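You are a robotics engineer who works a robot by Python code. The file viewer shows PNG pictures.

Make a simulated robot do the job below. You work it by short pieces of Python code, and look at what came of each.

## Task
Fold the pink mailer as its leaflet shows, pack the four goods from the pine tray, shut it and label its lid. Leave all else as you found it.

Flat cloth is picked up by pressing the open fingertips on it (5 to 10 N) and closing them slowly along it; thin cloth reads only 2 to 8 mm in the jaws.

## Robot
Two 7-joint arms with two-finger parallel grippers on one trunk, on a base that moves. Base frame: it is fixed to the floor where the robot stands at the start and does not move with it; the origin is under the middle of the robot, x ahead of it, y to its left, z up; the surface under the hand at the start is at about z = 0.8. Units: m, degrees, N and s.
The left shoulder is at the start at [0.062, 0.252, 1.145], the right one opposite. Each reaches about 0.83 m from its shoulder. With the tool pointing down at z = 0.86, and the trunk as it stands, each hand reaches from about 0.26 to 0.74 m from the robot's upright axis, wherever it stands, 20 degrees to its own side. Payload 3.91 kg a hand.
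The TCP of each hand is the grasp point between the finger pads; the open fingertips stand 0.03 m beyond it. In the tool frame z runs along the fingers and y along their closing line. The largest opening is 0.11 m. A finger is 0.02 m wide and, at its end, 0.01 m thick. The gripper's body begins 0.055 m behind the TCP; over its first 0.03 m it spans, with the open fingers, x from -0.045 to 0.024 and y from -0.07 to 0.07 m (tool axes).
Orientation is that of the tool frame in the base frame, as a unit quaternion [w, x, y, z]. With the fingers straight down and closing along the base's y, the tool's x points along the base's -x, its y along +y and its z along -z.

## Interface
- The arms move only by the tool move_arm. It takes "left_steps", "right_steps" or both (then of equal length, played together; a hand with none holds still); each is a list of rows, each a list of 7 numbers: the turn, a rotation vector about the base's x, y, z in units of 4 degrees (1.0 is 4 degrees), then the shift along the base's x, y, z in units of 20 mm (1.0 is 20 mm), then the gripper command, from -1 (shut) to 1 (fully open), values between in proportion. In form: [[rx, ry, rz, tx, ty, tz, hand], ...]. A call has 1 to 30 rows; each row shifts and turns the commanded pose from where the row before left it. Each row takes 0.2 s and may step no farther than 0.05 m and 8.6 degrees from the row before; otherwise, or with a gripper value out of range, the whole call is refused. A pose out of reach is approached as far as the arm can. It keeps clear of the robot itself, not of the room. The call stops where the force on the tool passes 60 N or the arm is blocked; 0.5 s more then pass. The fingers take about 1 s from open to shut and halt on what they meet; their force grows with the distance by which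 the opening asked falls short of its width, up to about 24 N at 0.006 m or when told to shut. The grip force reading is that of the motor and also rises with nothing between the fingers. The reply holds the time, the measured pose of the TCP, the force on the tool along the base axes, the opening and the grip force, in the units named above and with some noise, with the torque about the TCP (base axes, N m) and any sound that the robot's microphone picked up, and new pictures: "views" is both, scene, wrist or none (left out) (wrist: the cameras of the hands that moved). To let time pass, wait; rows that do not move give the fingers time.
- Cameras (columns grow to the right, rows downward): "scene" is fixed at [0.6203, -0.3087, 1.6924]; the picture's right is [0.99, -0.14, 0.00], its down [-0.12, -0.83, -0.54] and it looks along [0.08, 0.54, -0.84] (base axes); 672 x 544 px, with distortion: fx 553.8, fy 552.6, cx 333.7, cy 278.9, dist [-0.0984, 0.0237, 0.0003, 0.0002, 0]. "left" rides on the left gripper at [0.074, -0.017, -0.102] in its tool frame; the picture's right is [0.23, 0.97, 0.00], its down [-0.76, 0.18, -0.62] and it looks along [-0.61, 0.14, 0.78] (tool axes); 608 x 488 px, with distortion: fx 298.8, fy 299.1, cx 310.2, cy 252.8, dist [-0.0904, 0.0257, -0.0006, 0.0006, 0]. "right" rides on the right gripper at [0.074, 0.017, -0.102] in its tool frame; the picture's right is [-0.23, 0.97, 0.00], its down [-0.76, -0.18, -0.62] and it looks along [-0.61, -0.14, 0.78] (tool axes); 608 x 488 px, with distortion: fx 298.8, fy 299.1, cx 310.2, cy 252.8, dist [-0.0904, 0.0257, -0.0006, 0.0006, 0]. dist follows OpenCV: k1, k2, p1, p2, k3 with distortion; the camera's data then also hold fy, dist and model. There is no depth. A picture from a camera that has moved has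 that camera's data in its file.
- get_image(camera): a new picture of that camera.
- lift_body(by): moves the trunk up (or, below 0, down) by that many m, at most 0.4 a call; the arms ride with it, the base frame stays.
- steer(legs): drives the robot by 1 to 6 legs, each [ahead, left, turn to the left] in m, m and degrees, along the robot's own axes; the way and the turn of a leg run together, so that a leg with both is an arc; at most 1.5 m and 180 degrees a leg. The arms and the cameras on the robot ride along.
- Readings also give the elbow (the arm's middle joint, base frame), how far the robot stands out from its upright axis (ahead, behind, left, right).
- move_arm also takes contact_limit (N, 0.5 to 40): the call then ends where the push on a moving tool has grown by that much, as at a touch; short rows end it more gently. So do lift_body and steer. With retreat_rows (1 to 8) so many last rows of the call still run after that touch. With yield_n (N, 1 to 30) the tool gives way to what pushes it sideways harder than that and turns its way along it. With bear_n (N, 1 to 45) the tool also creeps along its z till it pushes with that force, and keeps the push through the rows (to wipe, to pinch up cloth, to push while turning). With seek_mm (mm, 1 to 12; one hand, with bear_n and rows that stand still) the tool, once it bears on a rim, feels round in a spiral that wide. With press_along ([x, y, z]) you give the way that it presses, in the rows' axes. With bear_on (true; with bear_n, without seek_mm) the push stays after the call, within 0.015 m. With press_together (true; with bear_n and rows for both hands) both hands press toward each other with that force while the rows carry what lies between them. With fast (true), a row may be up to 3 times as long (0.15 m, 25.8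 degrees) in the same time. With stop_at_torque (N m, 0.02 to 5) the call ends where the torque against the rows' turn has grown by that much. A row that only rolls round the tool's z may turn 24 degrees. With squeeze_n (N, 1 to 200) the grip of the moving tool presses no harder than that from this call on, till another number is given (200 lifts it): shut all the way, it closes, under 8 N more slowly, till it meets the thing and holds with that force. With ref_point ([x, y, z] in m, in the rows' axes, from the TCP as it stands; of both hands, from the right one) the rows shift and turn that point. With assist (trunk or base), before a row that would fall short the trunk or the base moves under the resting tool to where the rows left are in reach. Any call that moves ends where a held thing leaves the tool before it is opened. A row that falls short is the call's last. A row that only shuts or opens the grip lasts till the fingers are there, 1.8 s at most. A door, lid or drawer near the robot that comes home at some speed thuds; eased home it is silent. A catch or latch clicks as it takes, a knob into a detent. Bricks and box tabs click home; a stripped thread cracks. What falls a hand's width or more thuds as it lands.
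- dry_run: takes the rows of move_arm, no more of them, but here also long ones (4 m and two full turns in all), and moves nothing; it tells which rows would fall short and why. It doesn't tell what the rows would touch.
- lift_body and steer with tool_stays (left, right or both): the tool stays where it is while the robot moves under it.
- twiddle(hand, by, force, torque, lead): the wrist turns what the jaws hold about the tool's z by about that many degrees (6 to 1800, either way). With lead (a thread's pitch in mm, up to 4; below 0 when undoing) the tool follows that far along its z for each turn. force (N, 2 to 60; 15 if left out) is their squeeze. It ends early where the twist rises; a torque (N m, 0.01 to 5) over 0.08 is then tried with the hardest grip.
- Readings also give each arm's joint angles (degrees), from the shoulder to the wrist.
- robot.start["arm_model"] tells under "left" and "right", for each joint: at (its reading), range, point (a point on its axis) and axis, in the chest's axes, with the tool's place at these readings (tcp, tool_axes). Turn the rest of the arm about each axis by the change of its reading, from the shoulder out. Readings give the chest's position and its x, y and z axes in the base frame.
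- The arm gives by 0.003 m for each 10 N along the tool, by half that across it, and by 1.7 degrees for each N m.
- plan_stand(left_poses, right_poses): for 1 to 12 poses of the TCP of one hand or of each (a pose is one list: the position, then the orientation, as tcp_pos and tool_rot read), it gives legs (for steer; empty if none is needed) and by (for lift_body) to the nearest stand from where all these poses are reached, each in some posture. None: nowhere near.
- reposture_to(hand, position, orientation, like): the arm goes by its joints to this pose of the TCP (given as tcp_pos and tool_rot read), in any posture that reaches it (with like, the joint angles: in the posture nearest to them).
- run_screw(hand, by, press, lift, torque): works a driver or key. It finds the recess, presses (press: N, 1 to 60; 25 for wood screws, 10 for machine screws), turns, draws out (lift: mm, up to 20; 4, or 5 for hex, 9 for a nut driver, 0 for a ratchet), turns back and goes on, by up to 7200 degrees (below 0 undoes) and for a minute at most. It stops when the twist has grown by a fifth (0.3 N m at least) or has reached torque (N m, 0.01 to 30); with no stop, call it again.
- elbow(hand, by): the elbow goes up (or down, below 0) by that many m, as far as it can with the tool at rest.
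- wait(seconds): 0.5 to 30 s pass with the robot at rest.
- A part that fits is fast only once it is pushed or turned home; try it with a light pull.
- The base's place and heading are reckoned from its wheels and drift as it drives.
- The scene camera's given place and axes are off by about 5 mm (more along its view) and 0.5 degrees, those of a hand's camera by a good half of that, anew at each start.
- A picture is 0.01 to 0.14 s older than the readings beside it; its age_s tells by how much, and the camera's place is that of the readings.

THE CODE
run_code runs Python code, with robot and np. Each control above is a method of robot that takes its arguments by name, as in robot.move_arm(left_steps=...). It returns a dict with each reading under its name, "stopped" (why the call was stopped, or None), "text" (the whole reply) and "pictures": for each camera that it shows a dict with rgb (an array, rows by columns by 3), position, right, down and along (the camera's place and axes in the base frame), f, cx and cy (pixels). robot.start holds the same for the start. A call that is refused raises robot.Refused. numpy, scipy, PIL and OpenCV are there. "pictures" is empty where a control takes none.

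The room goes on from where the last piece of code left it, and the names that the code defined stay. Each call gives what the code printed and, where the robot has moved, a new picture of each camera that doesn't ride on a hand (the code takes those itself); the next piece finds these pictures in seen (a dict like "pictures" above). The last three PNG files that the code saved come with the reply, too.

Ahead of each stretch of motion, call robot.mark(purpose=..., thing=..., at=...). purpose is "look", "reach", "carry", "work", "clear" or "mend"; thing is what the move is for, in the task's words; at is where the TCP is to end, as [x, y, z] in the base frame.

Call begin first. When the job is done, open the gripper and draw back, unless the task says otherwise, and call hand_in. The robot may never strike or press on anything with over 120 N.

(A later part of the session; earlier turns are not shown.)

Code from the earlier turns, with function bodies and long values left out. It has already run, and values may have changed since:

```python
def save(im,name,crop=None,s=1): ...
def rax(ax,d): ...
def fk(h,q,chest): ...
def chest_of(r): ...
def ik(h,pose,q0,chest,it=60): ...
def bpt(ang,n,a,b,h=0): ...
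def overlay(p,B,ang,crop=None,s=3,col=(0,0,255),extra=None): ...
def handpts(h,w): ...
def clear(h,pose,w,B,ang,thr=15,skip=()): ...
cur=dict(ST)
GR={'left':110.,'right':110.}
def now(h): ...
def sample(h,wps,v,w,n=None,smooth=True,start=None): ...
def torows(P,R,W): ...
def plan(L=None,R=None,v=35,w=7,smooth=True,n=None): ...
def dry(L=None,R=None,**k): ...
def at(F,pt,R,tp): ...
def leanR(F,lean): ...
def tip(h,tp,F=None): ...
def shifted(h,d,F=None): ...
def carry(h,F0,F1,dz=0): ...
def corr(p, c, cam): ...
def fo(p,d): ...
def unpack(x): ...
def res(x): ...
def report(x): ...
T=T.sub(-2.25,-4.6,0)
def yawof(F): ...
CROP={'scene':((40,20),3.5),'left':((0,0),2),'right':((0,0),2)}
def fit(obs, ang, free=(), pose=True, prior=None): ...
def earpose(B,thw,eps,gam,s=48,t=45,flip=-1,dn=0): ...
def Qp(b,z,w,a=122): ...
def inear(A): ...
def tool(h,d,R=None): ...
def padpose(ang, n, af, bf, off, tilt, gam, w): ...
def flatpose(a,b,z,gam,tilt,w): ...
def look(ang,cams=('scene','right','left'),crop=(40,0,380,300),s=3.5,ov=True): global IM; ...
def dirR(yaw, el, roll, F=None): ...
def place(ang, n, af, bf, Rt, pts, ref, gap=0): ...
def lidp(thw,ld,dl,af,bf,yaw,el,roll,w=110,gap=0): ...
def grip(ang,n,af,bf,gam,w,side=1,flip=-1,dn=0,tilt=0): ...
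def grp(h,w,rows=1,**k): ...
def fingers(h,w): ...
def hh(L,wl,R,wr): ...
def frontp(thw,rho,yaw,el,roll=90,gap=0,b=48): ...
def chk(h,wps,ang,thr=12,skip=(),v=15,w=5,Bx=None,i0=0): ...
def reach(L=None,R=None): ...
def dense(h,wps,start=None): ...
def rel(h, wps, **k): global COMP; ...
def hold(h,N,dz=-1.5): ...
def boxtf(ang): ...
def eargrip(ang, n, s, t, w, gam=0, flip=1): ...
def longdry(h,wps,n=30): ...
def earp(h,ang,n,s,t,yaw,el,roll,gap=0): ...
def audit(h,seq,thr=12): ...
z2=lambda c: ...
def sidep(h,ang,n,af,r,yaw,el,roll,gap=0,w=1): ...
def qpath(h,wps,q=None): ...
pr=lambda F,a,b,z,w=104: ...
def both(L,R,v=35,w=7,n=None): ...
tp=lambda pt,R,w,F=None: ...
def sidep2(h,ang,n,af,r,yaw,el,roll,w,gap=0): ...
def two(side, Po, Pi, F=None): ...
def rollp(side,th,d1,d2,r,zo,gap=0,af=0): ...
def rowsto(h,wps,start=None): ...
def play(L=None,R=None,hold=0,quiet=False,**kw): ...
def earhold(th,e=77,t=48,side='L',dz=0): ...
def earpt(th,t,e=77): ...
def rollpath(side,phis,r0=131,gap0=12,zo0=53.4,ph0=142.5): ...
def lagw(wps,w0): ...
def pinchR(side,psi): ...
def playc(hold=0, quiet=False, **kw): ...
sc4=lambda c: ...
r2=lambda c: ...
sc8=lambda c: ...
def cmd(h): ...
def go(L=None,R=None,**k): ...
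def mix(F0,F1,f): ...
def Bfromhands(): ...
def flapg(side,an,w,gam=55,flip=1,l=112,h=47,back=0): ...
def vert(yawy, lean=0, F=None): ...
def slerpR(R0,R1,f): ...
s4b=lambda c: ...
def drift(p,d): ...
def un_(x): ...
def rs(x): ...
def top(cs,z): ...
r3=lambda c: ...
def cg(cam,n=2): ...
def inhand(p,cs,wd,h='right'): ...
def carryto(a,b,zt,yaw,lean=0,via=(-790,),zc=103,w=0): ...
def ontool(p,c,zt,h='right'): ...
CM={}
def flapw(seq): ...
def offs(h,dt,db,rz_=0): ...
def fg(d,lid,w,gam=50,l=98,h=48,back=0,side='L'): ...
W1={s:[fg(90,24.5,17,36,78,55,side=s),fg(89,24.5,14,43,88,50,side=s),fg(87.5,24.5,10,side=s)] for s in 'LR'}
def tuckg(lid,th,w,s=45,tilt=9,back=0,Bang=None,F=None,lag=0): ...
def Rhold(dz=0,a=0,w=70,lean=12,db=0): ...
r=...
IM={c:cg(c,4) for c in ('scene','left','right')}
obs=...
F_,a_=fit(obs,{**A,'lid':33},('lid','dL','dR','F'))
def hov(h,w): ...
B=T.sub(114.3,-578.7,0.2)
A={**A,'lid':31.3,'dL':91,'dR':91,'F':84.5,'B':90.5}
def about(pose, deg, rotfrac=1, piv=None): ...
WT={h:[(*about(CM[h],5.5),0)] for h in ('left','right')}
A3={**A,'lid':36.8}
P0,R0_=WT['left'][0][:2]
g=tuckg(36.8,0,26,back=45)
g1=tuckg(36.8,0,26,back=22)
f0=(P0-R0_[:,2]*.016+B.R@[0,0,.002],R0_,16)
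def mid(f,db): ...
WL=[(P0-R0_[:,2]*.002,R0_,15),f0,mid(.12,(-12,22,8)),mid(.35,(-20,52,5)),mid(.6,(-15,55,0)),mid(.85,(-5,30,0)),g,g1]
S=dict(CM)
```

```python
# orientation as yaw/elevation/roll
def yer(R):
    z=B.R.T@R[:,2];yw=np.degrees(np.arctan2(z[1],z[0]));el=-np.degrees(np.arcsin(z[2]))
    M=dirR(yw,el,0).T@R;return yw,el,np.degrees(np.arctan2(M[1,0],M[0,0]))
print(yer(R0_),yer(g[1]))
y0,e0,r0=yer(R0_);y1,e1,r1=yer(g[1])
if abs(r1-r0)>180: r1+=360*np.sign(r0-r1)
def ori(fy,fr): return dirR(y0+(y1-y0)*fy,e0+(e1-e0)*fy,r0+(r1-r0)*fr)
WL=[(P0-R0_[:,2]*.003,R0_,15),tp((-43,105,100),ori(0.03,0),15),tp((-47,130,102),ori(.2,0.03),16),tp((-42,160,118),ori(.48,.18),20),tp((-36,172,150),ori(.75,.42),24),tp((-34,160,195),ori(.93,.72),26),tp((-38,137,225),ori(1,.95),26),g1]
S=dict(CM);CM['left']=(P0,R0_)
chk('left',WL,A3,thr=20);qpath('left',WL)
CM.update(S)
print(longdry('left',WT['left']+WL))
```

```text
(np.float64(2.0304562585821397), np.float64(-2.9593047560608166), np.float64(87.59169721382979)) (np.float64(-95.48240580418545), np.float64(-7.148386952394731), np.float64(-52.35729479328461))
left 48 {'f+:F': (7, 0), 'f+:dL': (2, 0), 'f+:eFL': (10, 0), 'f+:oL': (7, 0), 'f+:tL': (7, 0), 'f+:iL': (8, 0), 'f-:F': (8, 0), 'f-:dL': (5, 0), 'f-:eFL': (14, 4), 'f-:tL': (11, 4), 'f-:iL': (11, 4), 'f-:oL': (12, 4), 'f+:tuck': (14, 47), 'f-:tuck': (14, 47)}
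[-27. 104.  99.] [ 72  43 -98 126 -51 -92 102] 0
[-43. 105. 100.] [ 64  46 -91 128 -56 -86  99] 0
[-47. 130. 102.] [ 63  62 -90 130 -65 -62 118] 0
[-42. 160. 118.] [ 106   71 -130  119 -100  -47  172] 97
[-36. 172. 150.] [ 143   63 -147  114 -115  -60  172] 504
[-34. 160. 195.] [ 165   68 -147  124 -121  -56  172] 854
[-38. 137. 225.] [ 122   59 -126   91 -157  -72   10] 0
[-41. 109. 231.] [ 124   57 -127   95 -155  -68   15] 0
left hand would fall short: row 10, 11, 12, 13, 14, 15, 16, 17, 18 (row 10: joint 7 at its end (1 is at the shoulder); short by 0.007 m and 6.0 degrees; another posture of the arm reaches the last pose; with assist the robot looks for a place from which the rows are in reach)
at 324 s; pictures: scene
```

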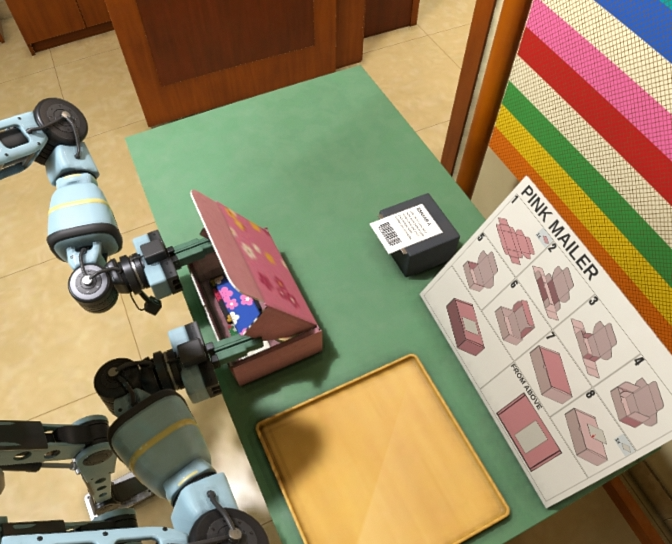

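```python
ch=chest_of(cur)
pa=tp((-43,105,100),ori(0.0,0),15);pb=tp((-45,128,105),slerpR(R0_,g[1],.1),16)
qb=ik('left',pb,[62,56,-80,135,-36,-78,104],ch)[0];qg=ik('left',g,[54,44,-20,92,144,-77,66],ch)[0];print(qb.round(),qg.round())
mids=[]
for f,bump in ((.2,12),(.4,18),(.6,16),(.8,9)):
    q=qb+(qg-qb)*f;q[5]+=0
    P,R=fk('left',q,ch)[:2];mids.append((P,R,20));print(B.inv(P+R[:,2]*.03).round(),np.round(yer(R)))
def mid(f,pt): return tp(pt,slerpR(R0_,g[1],f),16+10*f)
WL=[(P0-R0_[:,2]*.003,R0_,15),pa,pb,mid(.22,(-25,160,110)),mid(.42,(-12,182,130)),mid(.65,(-15,182,165)),mid(.87,(-30,160,205)),g,g1]
S=dict(CM);CM['left']=(P0,R0_)
chk('left',WL,A3,thr=20);qpath('left',WL)
CM.update(S)
print(longdry('left',WT['left']+WL))
```

```text
[ 58.  53. -78. 137. -41. -77. 102.] [ 51.  36. -10.  92. 135. -83.  72.]
[-12. 165.  19.] [ 5. 35. 72.]
[-23. 165. -30.] [-5. 61. 52.]
[-45. 126. -14.] [-73.  64. -24.]
[-51.  93.  81.] [-95.  32. -51.]
left 43 {'f+:F': (7, 0), 'f+:dL': (2, 0), 'f+:eFL': (10, 0), 'f+:oL': (7, 0), 'f+:tL': (7, 0), 'f+:iL': (8, 0), 'f-:F': (8, 0), 'f-:dL': (4, 5), 'f-:eFL': (18, 0), 'f-:tL': (15, 0), 'f-:iL': (15, 0), 'f-:oL': (17, 5), 'f+:tuck': (14, 42), 'f-:tuck': (14, 42)}
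[-27. 104.  99.] [ 72  43 -98 126 -51 -92 102] 0
[-43. 105. 100.] [ 62  44 -89 128 -56 -89  97] 0
[-45. 128. 105.] [ 60  54 -81 137 -41 -78 103] 0
[-25. 160. 110.] [ 64  67 -73 139 -17 -58 113] 0
[-12. 182. 130.] [ 81  79 -74 129  43 -24  95] 0
[-15. 182. 165.] [ 82  76 -66 110 135 -39  34] 0
[-30. 160. 205.] [ 64  61 -40  96 148 -66  46] 0
[-39. 132. 228.] [ 53  43 -19  92 142 -78  67] 0
[-41. 109. 231.] [ 51  34 -11  95 133 -80  74] 0
every row is in reach
at 324 s; pictures: scene
```

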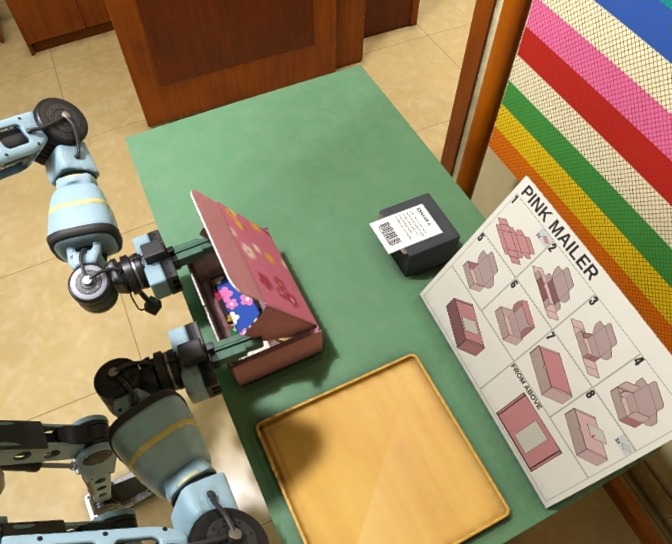

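```python
robot.mark(purpose='work',thing='lid of the pink mailer, flaps inside the side walls',at=WT['right'][0][0].tolist())
r=go(L=WT['left'],R=WT['right'],n=3,hold=2,contact_limit=10)
A=A3
look(A,cams=('scene',),crop=(150,170,400,400),s=4)
```

```text
t=325.6 stop=None
 l T[  59.9 -475.1   96.8] B[-54.1 103.8  96.8] F[-0.1 -0.2  1.5] Tq[ 0.16 -0.24 -0.05] w=2.0 g=24.2 q=[  85   40 -113  125  -46 -100  109]
 r T[  62.1 -683.2   98.7] B[ -52.6 -104.3   98.7] F[1.6 1.  2.4] Tq[-0.18 -0.25 -0.02] w=2.0 g=24.1 q=[  81   19 -107  114  -43 -105  101]
 left joints allow a turn about the tool's z of: [300.0, -70.0]
 right joints allow a turn about the tool's z of: [100.0, -290.0]
at 326 s; pictures: scene, scene.png
```

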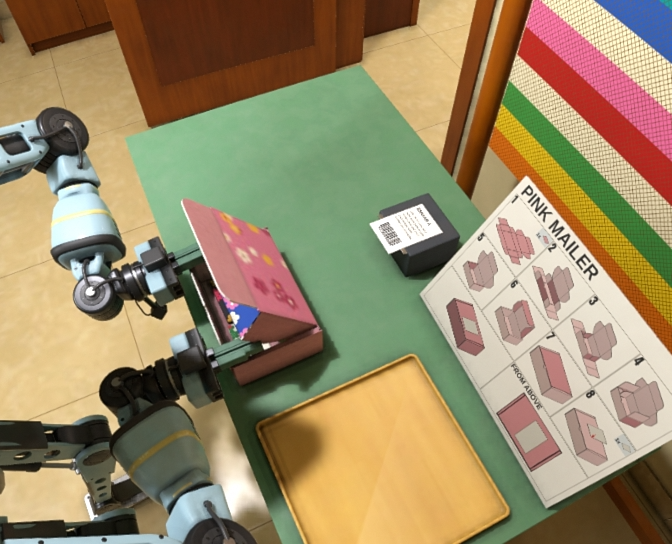

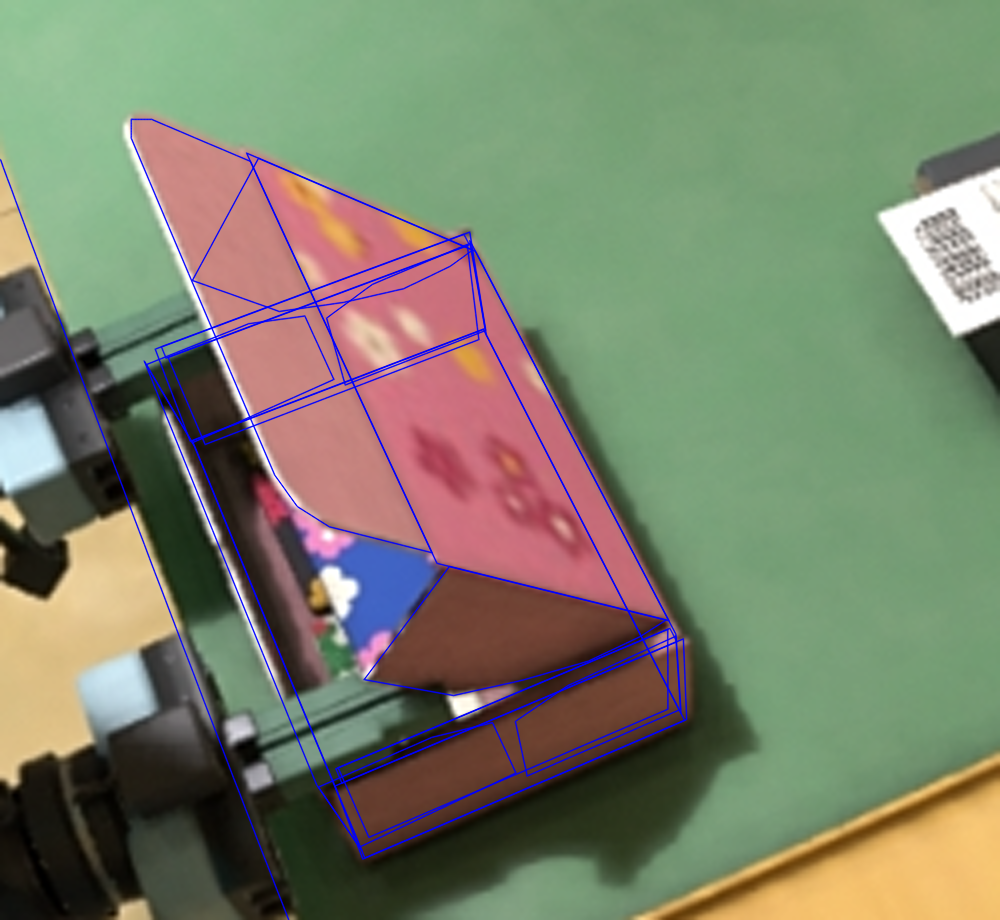

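```python
WL[0]=(P0-R0_[:,2]*.001+B.R@[0,.001,.001],R0_,15)
print(len(sample('left',WL,22,7)[2]))
robot.mark(purpose='reach',thing='tuck of the pink mailer',at=g1[0].tolist())
r=go(L=WL,v=22,w=7,n=30,hold=0)
look(A,cams=('scene','left'),crop=(150,170,400,400),s=4)
```

```text
31
t=332.2 stop=None
 l T[  76.6 -439.9  227.1] B[-37.2 138.9 227.1] F[-0.3  0.4 -0.2] Tq[ 0.02 -0.01 -0.01] w=26.1 g=0.1 q=[ 65  54 -44  95 160 -67  53]
 r T[  61.7 -683.    98.2] B[ -52.9 -104.1   98.2] F[-0.4 -1.   2.5] Tq[-0.18 -0.07 -0.01] w=2.0 g=24.3 q=[  80   19 -106  114  -44 -104  100]
 left joints allow a turn about the tool's z of: [260.0, -120.0]
at 332 s; pictures: scene, scene.png, left.png
```

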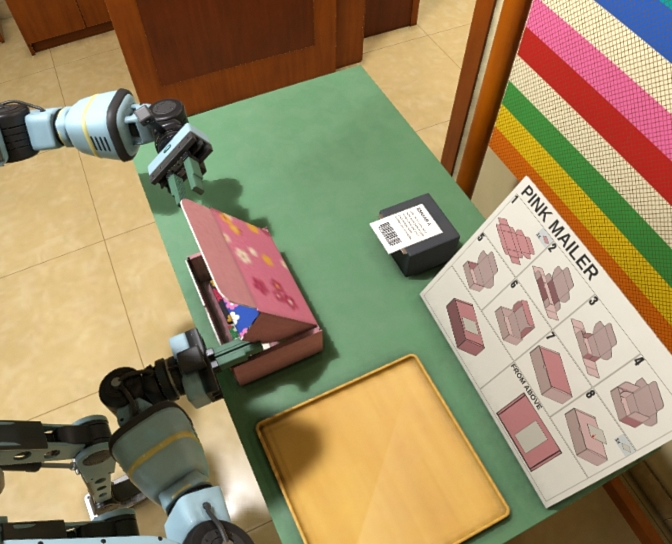

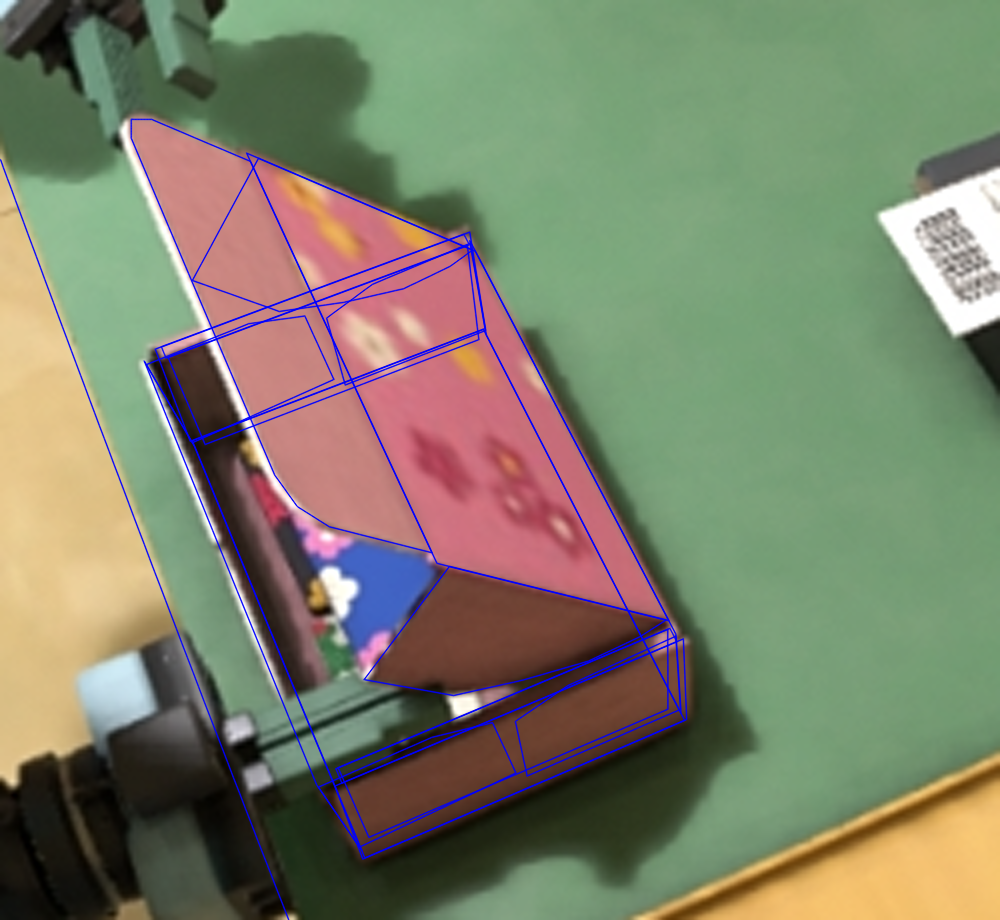

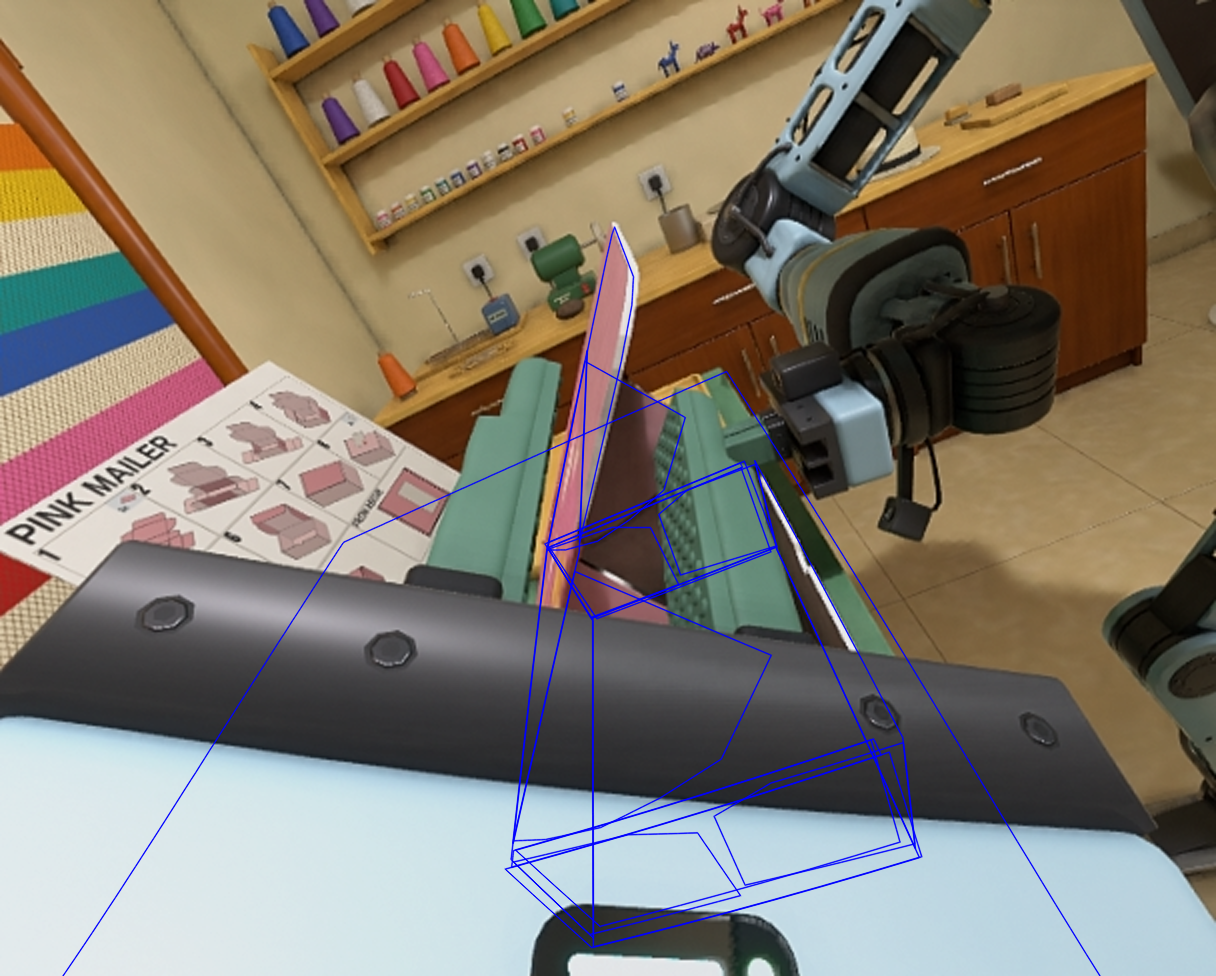

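```python
PR0,RR0=CM['right']
gh=Rhold(10,a=-5,db=-2)
def rm(f,pt,w): return tp(pt,slerpR(RR0,gh[1],f),w)
WR=[(PR0-RR0[:,2]*.001+B.R@[0,-.001,.001],RR0,15),rm(0,(-43,-105,100),15),rm(.08,(-46,-130,104),16),rm(.3,(-36,-160,108),30),rm(.55,(-22,-168,110),48),rm(.8,(-10,-155,106),64),rm(.97,(-5,-135,97),70),gh]
seq=[(36.8,8),(37.5,20),(39,35),(42,52),(46,70),(50,85),(54,97)]
WF=[tuckg(l,t,0,lag=3*min(1,t/30)) for l,t in seq]
S=dict(CM);G0=dict(GR);CM['left']=tuckg(36.8,0,0)[:2];GR['left']=0
SS,rows=plan(WF,WR,22,7,True,28);print(len(rows['left']))
PL,RL,_=SS['left'];PRr,RRr,WRr=SS['right']
ths=np.interp(np.degrees((RL*RL[0].inv()).magnitude()),[0]+[l-36.8+t+3*min(1,t/30) for l,t in seq],[0]+[t for l,t in seq]);ls=np.interp(ths,[0]+[t for l,t in seq],[36.8]+[l for l,t in seq])
for i in range(0,len(WRr),2):
    an={**A,'lid':ls[i+1],'tuck':ths[i+1]};po=(PRr[i+1],RRr[i+1].as_matrix())
    pts=np.concatenate(list(handpts('right',WRr[i]).values()));t=T.inv(po[0]+pts@po[1].T/1000);m=(t[:,0]>0)
    c=clear('right',po,WRr[i],B,an,11)
    print(i,round(ls[i+1]),round(ths[i+1]),'low',t[m,2].min().round(),c)
print(robot.dry_run(left_steps=[[0,0,0,0,0,0,0]]*0+torows(*sample('left',[tuckg(36.8,0,0)]+WF,22,7,28,start=S['left'])).tolist(),right_steps=rows['right'].tolist())['text'])
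qpath('right',WR)
CM.update(S);GR.update(G0)
```

```text
28
0 37 2 low 69.0 {'f+:F': 9, 'f+:dR': 4, 'f-:F': 8, 'f-:dR': 2, 'f-:eFR': 11, 'f-:oR': 8, 'f-:tR': 8, 'f-:iR': 8}
2 37 9 low 82.0 {'f+:F': 10, 'f+:dR': 10, 'f-:F': 9, 'f-:dR': 10, 'f-:oR': 9, 'f-:tR': 9, 'f-:iR': 9}
4 37 16 low 93.0 {'f+:dR': 9}
6 38 24 low 94.0 {}
8 39 32 low 93.0 {}
10 40 39 low 93.0 {}
12 41 47 low 93.0 {}
14 43 54 low 94.0 {}
16 44 62 low 93.0 {}
18 46 69 low 93.0 {}
20 48 76 low 93.0 {}
22 49 83 low 94.0 {}
24 52 90 low 94.0 {}
26 54 96 low 91.0 {}
every row is in reach
[ -25. -105.  100.] [ 66  22 -91 114 -53 -94  91] 0
[ -43. -105.  100.] [ 56  21 -83 117 -60 -89  85] 0
[ -46. -130.  104.] [ 54  30 -79 126 -52 -81  77] 0
[ -36. -160.  108.] [ 65  46 -75 136 -17 -68  60] 0
[ -22. -168.  110.] [ 87  52 -79 132  32 -58  31] 0
[ -10. -155.  106.] [104  43 -84 115  72 -65  -3] 0
[  -5. -135.   97.] [109  31 -87  99  87 -76 -21] 0
[  -5. -124.   90.] [109  28 -89  95  89 -78 -23] 0
at 332 s; pictures: scene
```

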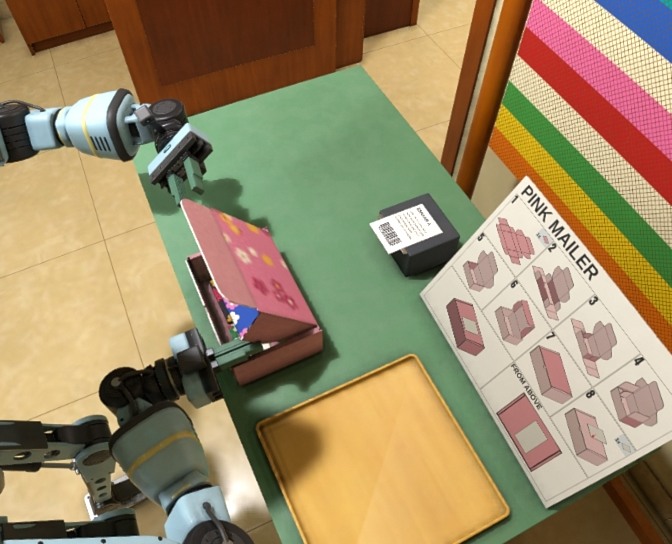

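```python
g2=tuckg(36.9,0,0)
robot.mark(purpose='reach',thing='tuck of the pink mailer',at=g2[0].tolist())
r=go(L=[tuckg(36.9,0,22,back=8),tuckg(36.9,0,14),g2],v=9,hold=2)
look(A,cams=('scene','left'),crop=(150,170,400,400),s=4)
```

```text
t=334.3 stop=None
 l T[  72.9 -460.5  229.2] B[-41.  118.4 229.2] F[-0.3  0.1  0.9] Tq[ 0.04  0.02 -0.01] w=1.9 g=24.2 q=[ 61  50 -38  97 153 -65  58]
 r T[  61.7 -683.    98.2] B[ -52.9 -104.1   98.2] F[0.6 1.4 1.5] Tq[-0.19 -0.08 -0.06] w=2.0 g=24.5 q=[  80   20 -106  114  -44 -104  100]
 left joints allow a turn about the tool's z of: [260.0, -120.0]
at 334 s; pictures: scene, scene.png, left.png
```

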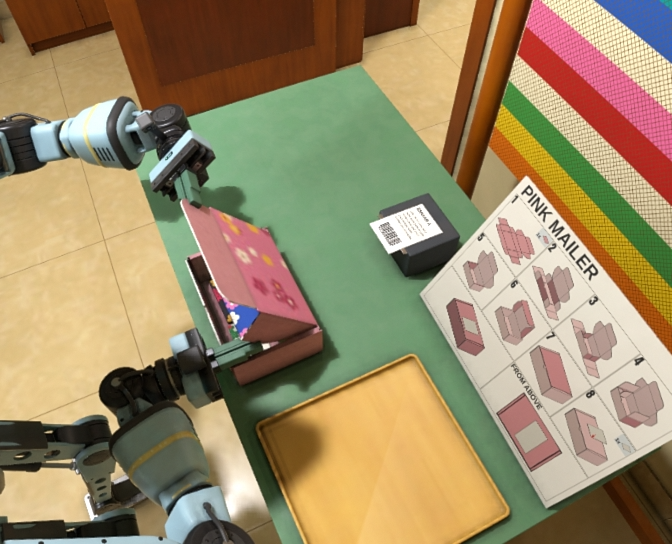

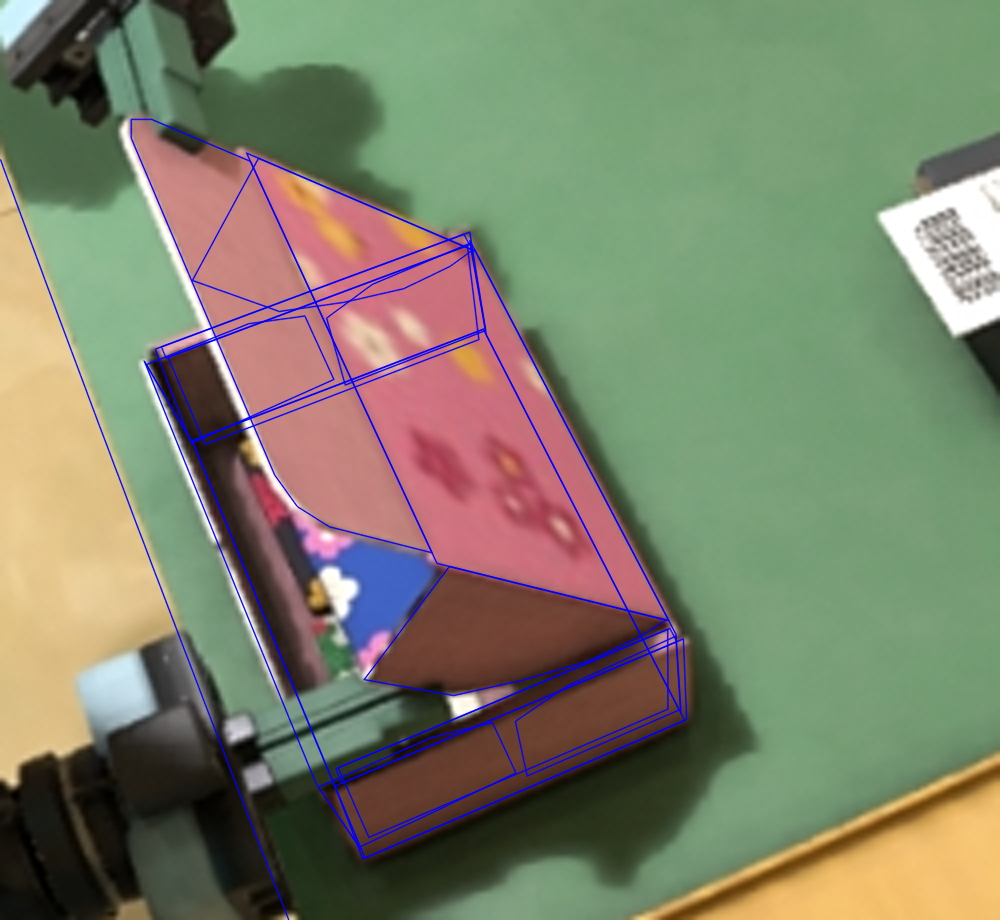

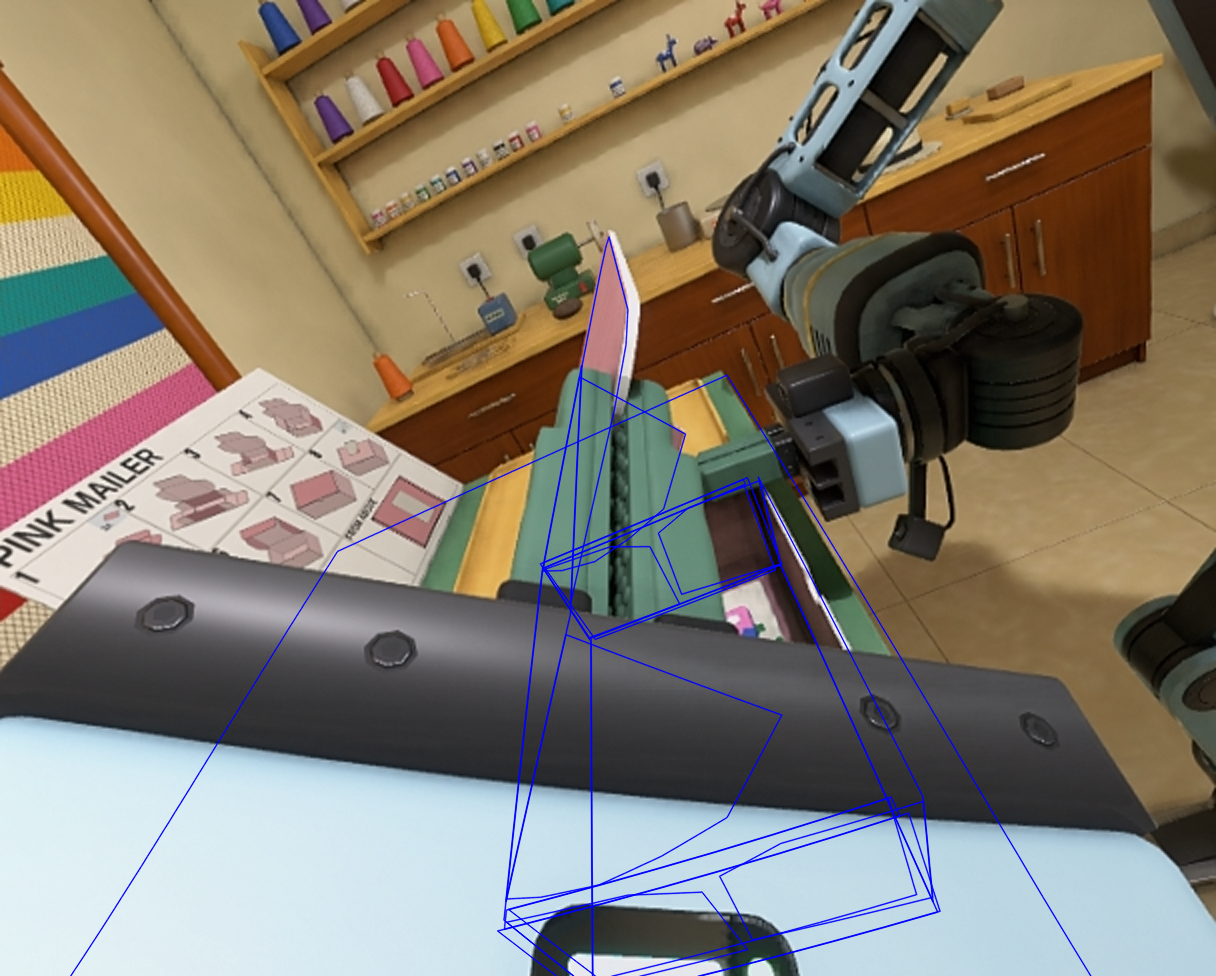

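```python
PLref=IM['left']
WF1=[tuckg(36.9,t,0,lag=3*min(1,t/30)) for t in (8,16,24,32,40,48,56)]
robot.mark(purpose='work',thing='tuck of the pink mailer',at=WF1[-1][0].tolist())
r=go(L=WF1,v=12,w=6,hold=1,contact_limit=15)
A={**A,'tuck':56}
look(A,cams=('scene','left'),crop=(150,170,400,400),s=4)
```

```text
t=337.1 stop=None
 l T[  56.3 -461.5  193.1] B[-57.6 117.4 193.1] F[ 0.8 -0.2  4.2] Tq[0.01 0.07 0.01] w=2.1 g=23.9 q=[ 52  40 -21  98 132 -78  12]
 r T[  61.6 -683.    96.5] B[ -53.  -104.1   96.5] F[-0.9  0.2 -0.2] Tq[-0.16 -0.2   0.03] w=2.0 g=24.3 q=[  80   19 -106  114  -44 -104  100]
 left joints allow a turn about the tool's z of: [200.0, -180.0]
at 337 s; pictures: scene, scene.png, left.png
```

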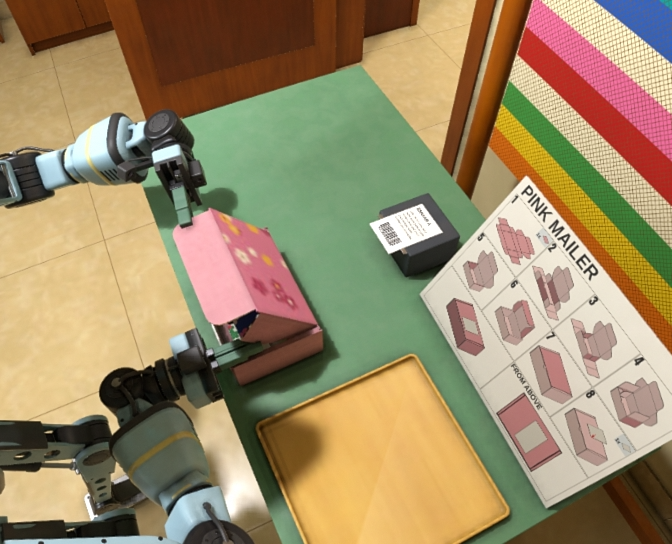

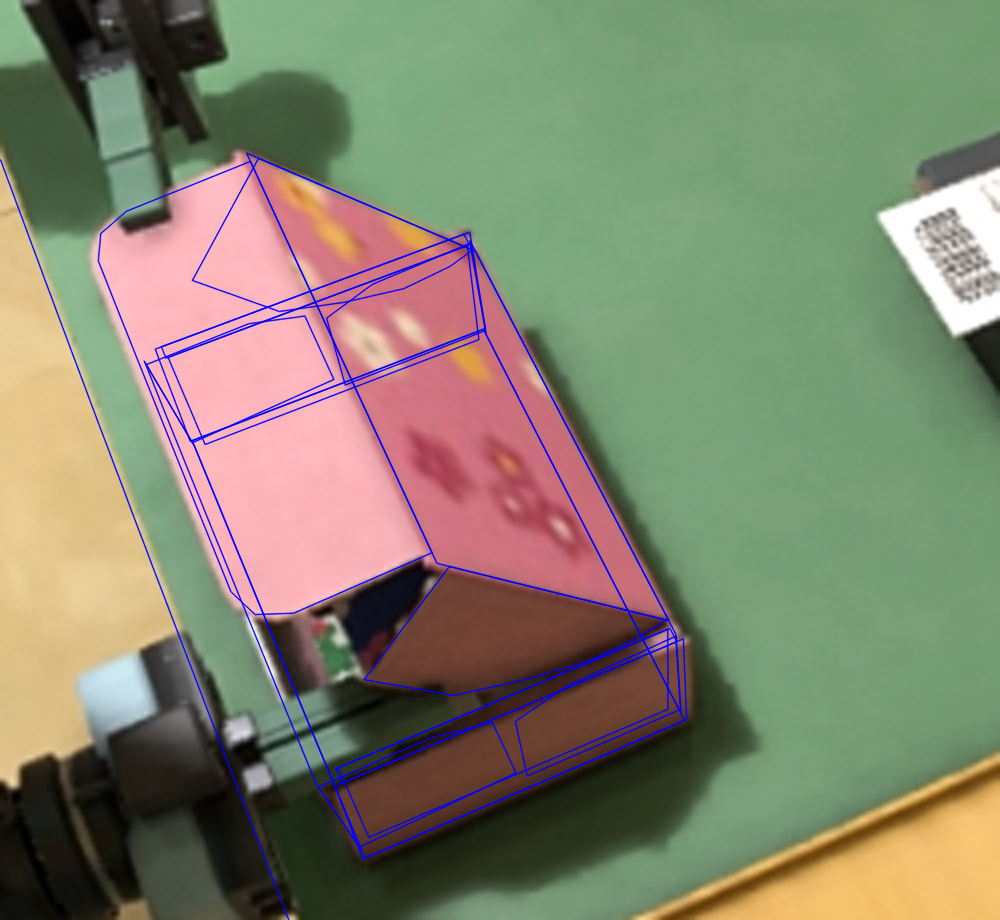

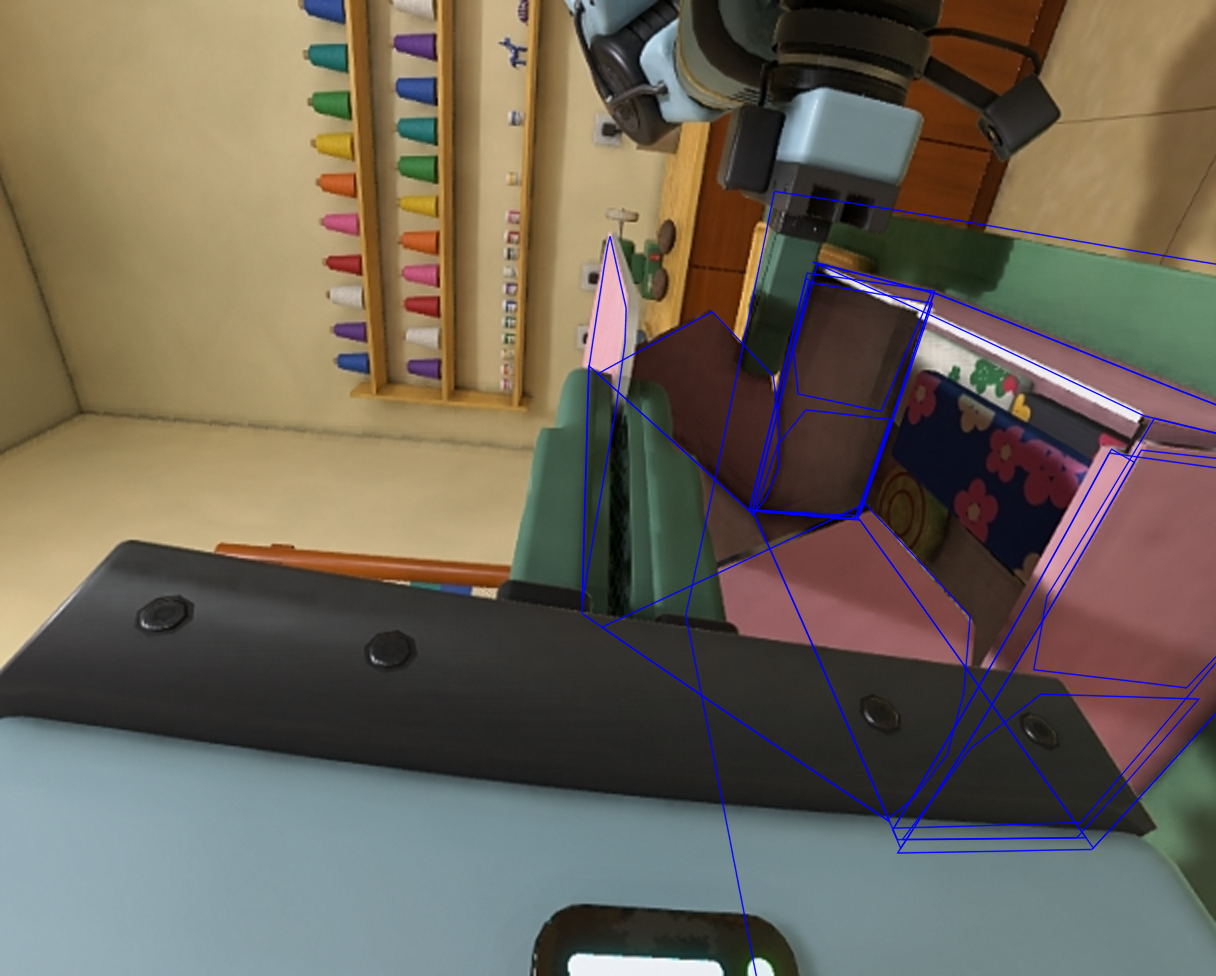

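```python
seq=[(37.5,62),(40,71),(44,81),(49,90),(54,97)]
WF=[tuckg(l,t,0,lag=lg) for (l,t),lg in zip(seq,(2.5,2,1.5,1,1))]
SS,rows=plan(WF,WR,22,7,True,22);print(len(rows['left']))
PL,RL,_=SS['left'];PRr,RRr,WRr=SS['right']
ths=np.interp(np.degrees((RL*RL[0].inv()).magnitude()),[0]+[l-36.9+t-58 for l,t in seq],[58]+[t for l,t in seq]);ls=np.interp(ths,[58]+[t for l,t in seq],[36.9]+[l for l,t in seq])
bad=False
for i in range(0,len(WRr)):
    an={**A,'lid':ls[i+1],'tuck':ths[i+1]};po=(PRr[i+1],RRr[i+1].as_matrix())
    c=clear('right',po,WRr[i],B,an,8)
    if c: print(i,round(ls[i+1]),round(ths[i+1]),c)
    if any(v<5 and ('tuck' in k or 'lid' in k or i>3) for k,v in c.items()): bad=True
if not bad:
    robot.mark(purpose='work',thing='tuck of the pink mailer',at=WF[-1][0].tolist())
    r=go(L=WF,R=WR,v=22,w=7,n=22,hold=1)
    A={**A,'lid':54,'tuck':97}
    look(A,crop=(150,170,400,400),s=4)
```

```text
22
0 37 59 {'f+:dR': 5, 'f-:dR': 3}
1 37 61 {'f-:dR': 7}
2 38 63 {'f+:dR': 5}
3 38 65 {'f+:dR': 7}
21 54 97 {'f-:dR': 8}
t=342.1 stop=None
 l T[  48.7 -460.8  123.7] B[-65.1 118.1 123.7] F[-0.4 -0.5 -0.1] Tq[ 0.1   0.17 -0.05] w=2.1 g=23.8 q=[ 42  34 -13  98 116 -81 -44]
 r T[ 109.4 -710.3  119.3] B[  -5.3 -131.6  119.3] F[-1.  -0.8  0.3] Tq[-0.02  0.01 -0.01] w=70.2 g=0.1 q=[ 128   24 -116   95  107  -57  -27]
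 left joints allow a turn about the tool's z of: [130.0, -250.0]
 right joints allow a turn about the tool's z of: [220.0, -140.0]
at 342 s; pictures: scene, scene.png, right.png, left.png
```

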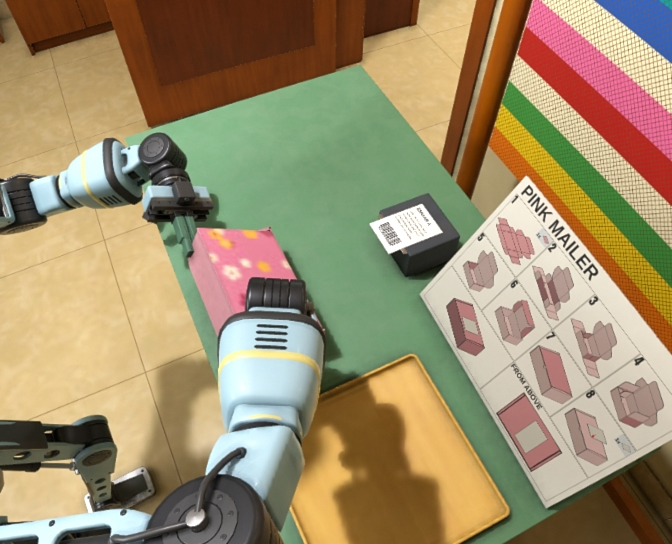

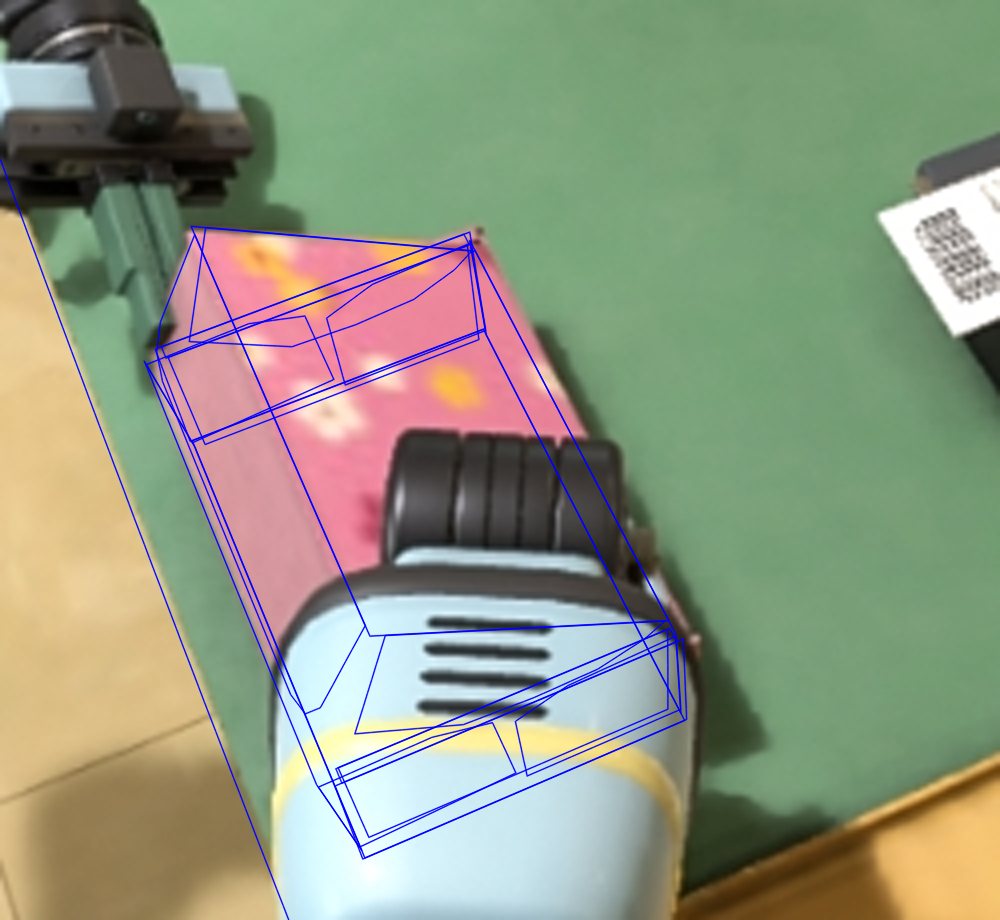

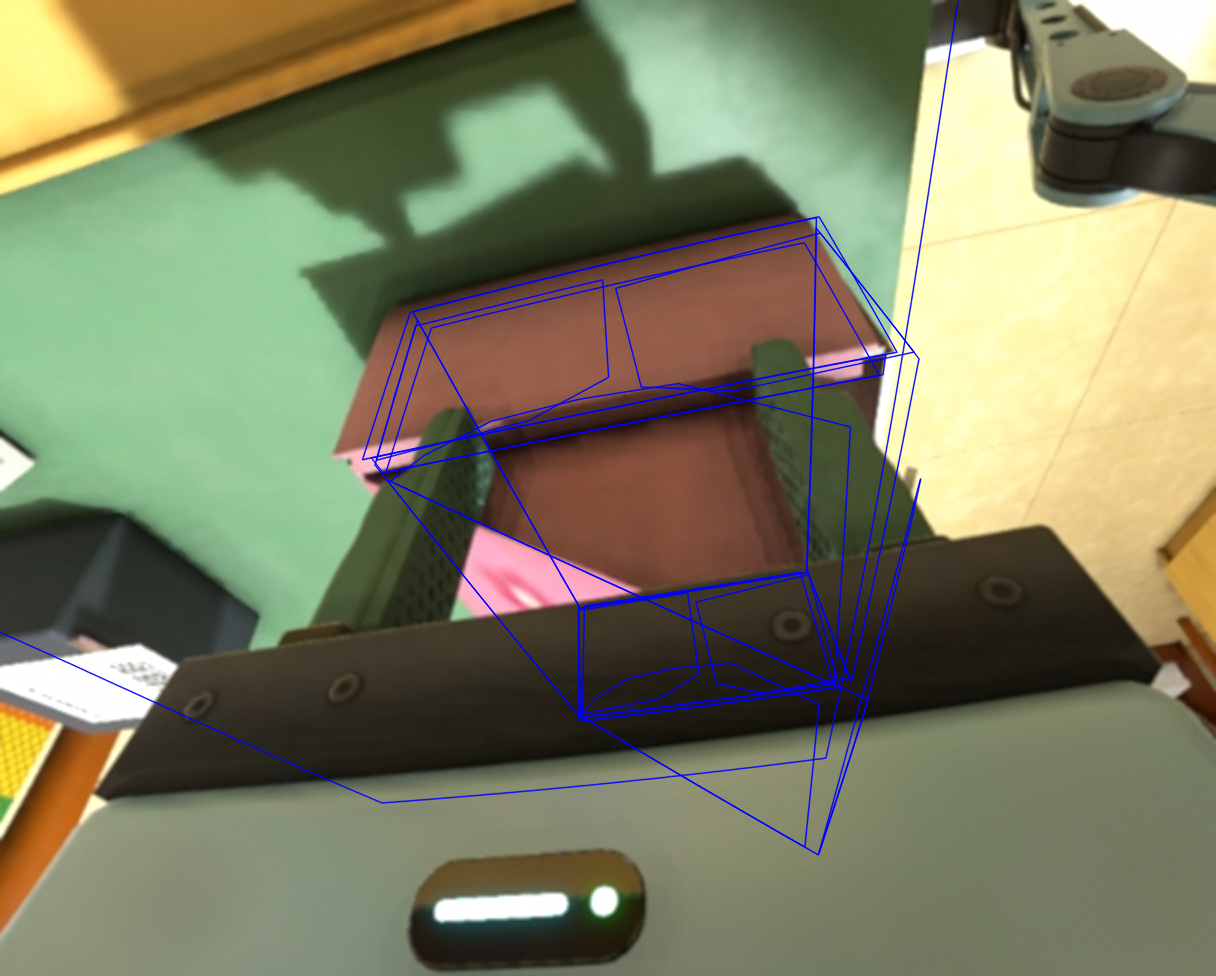

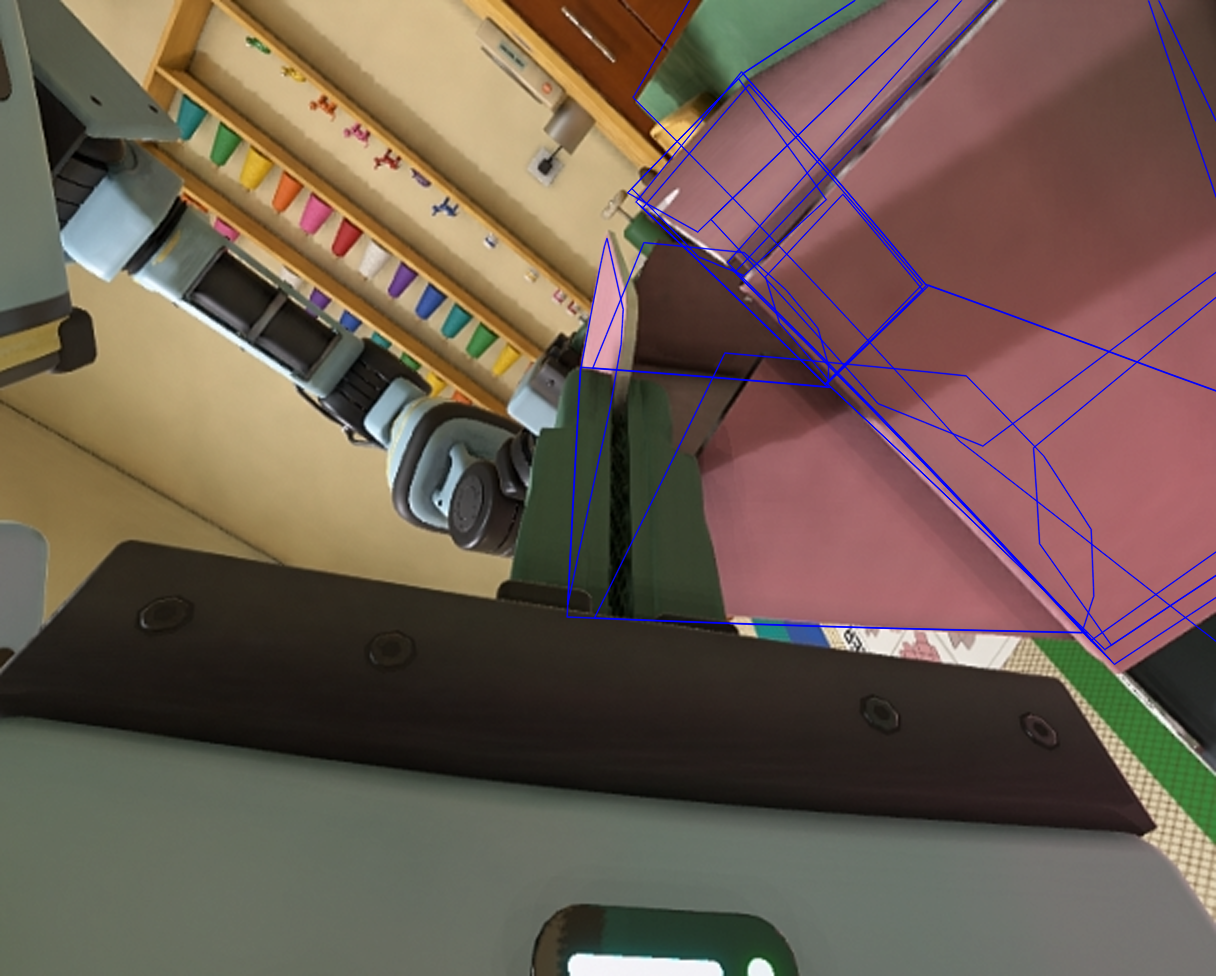

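```python
IM={c:cg(c,5) for c in ('scene','left','right')}
def gam(a,g=0.7): return (255*(a/255.)**g).astype(np.uint8)
save(gam(IM['right']['rgb']),'right.png',(150,90,480,270),4)
save(gam(IM['left']['rgb']),'left.png',(280,20,440,240),5)
save(gam(IM['left']['rgb']),'scene.png',(480,270,608,360),8)
```

```text
at 342 s; pictures: right.png, left.png, scene.png
```

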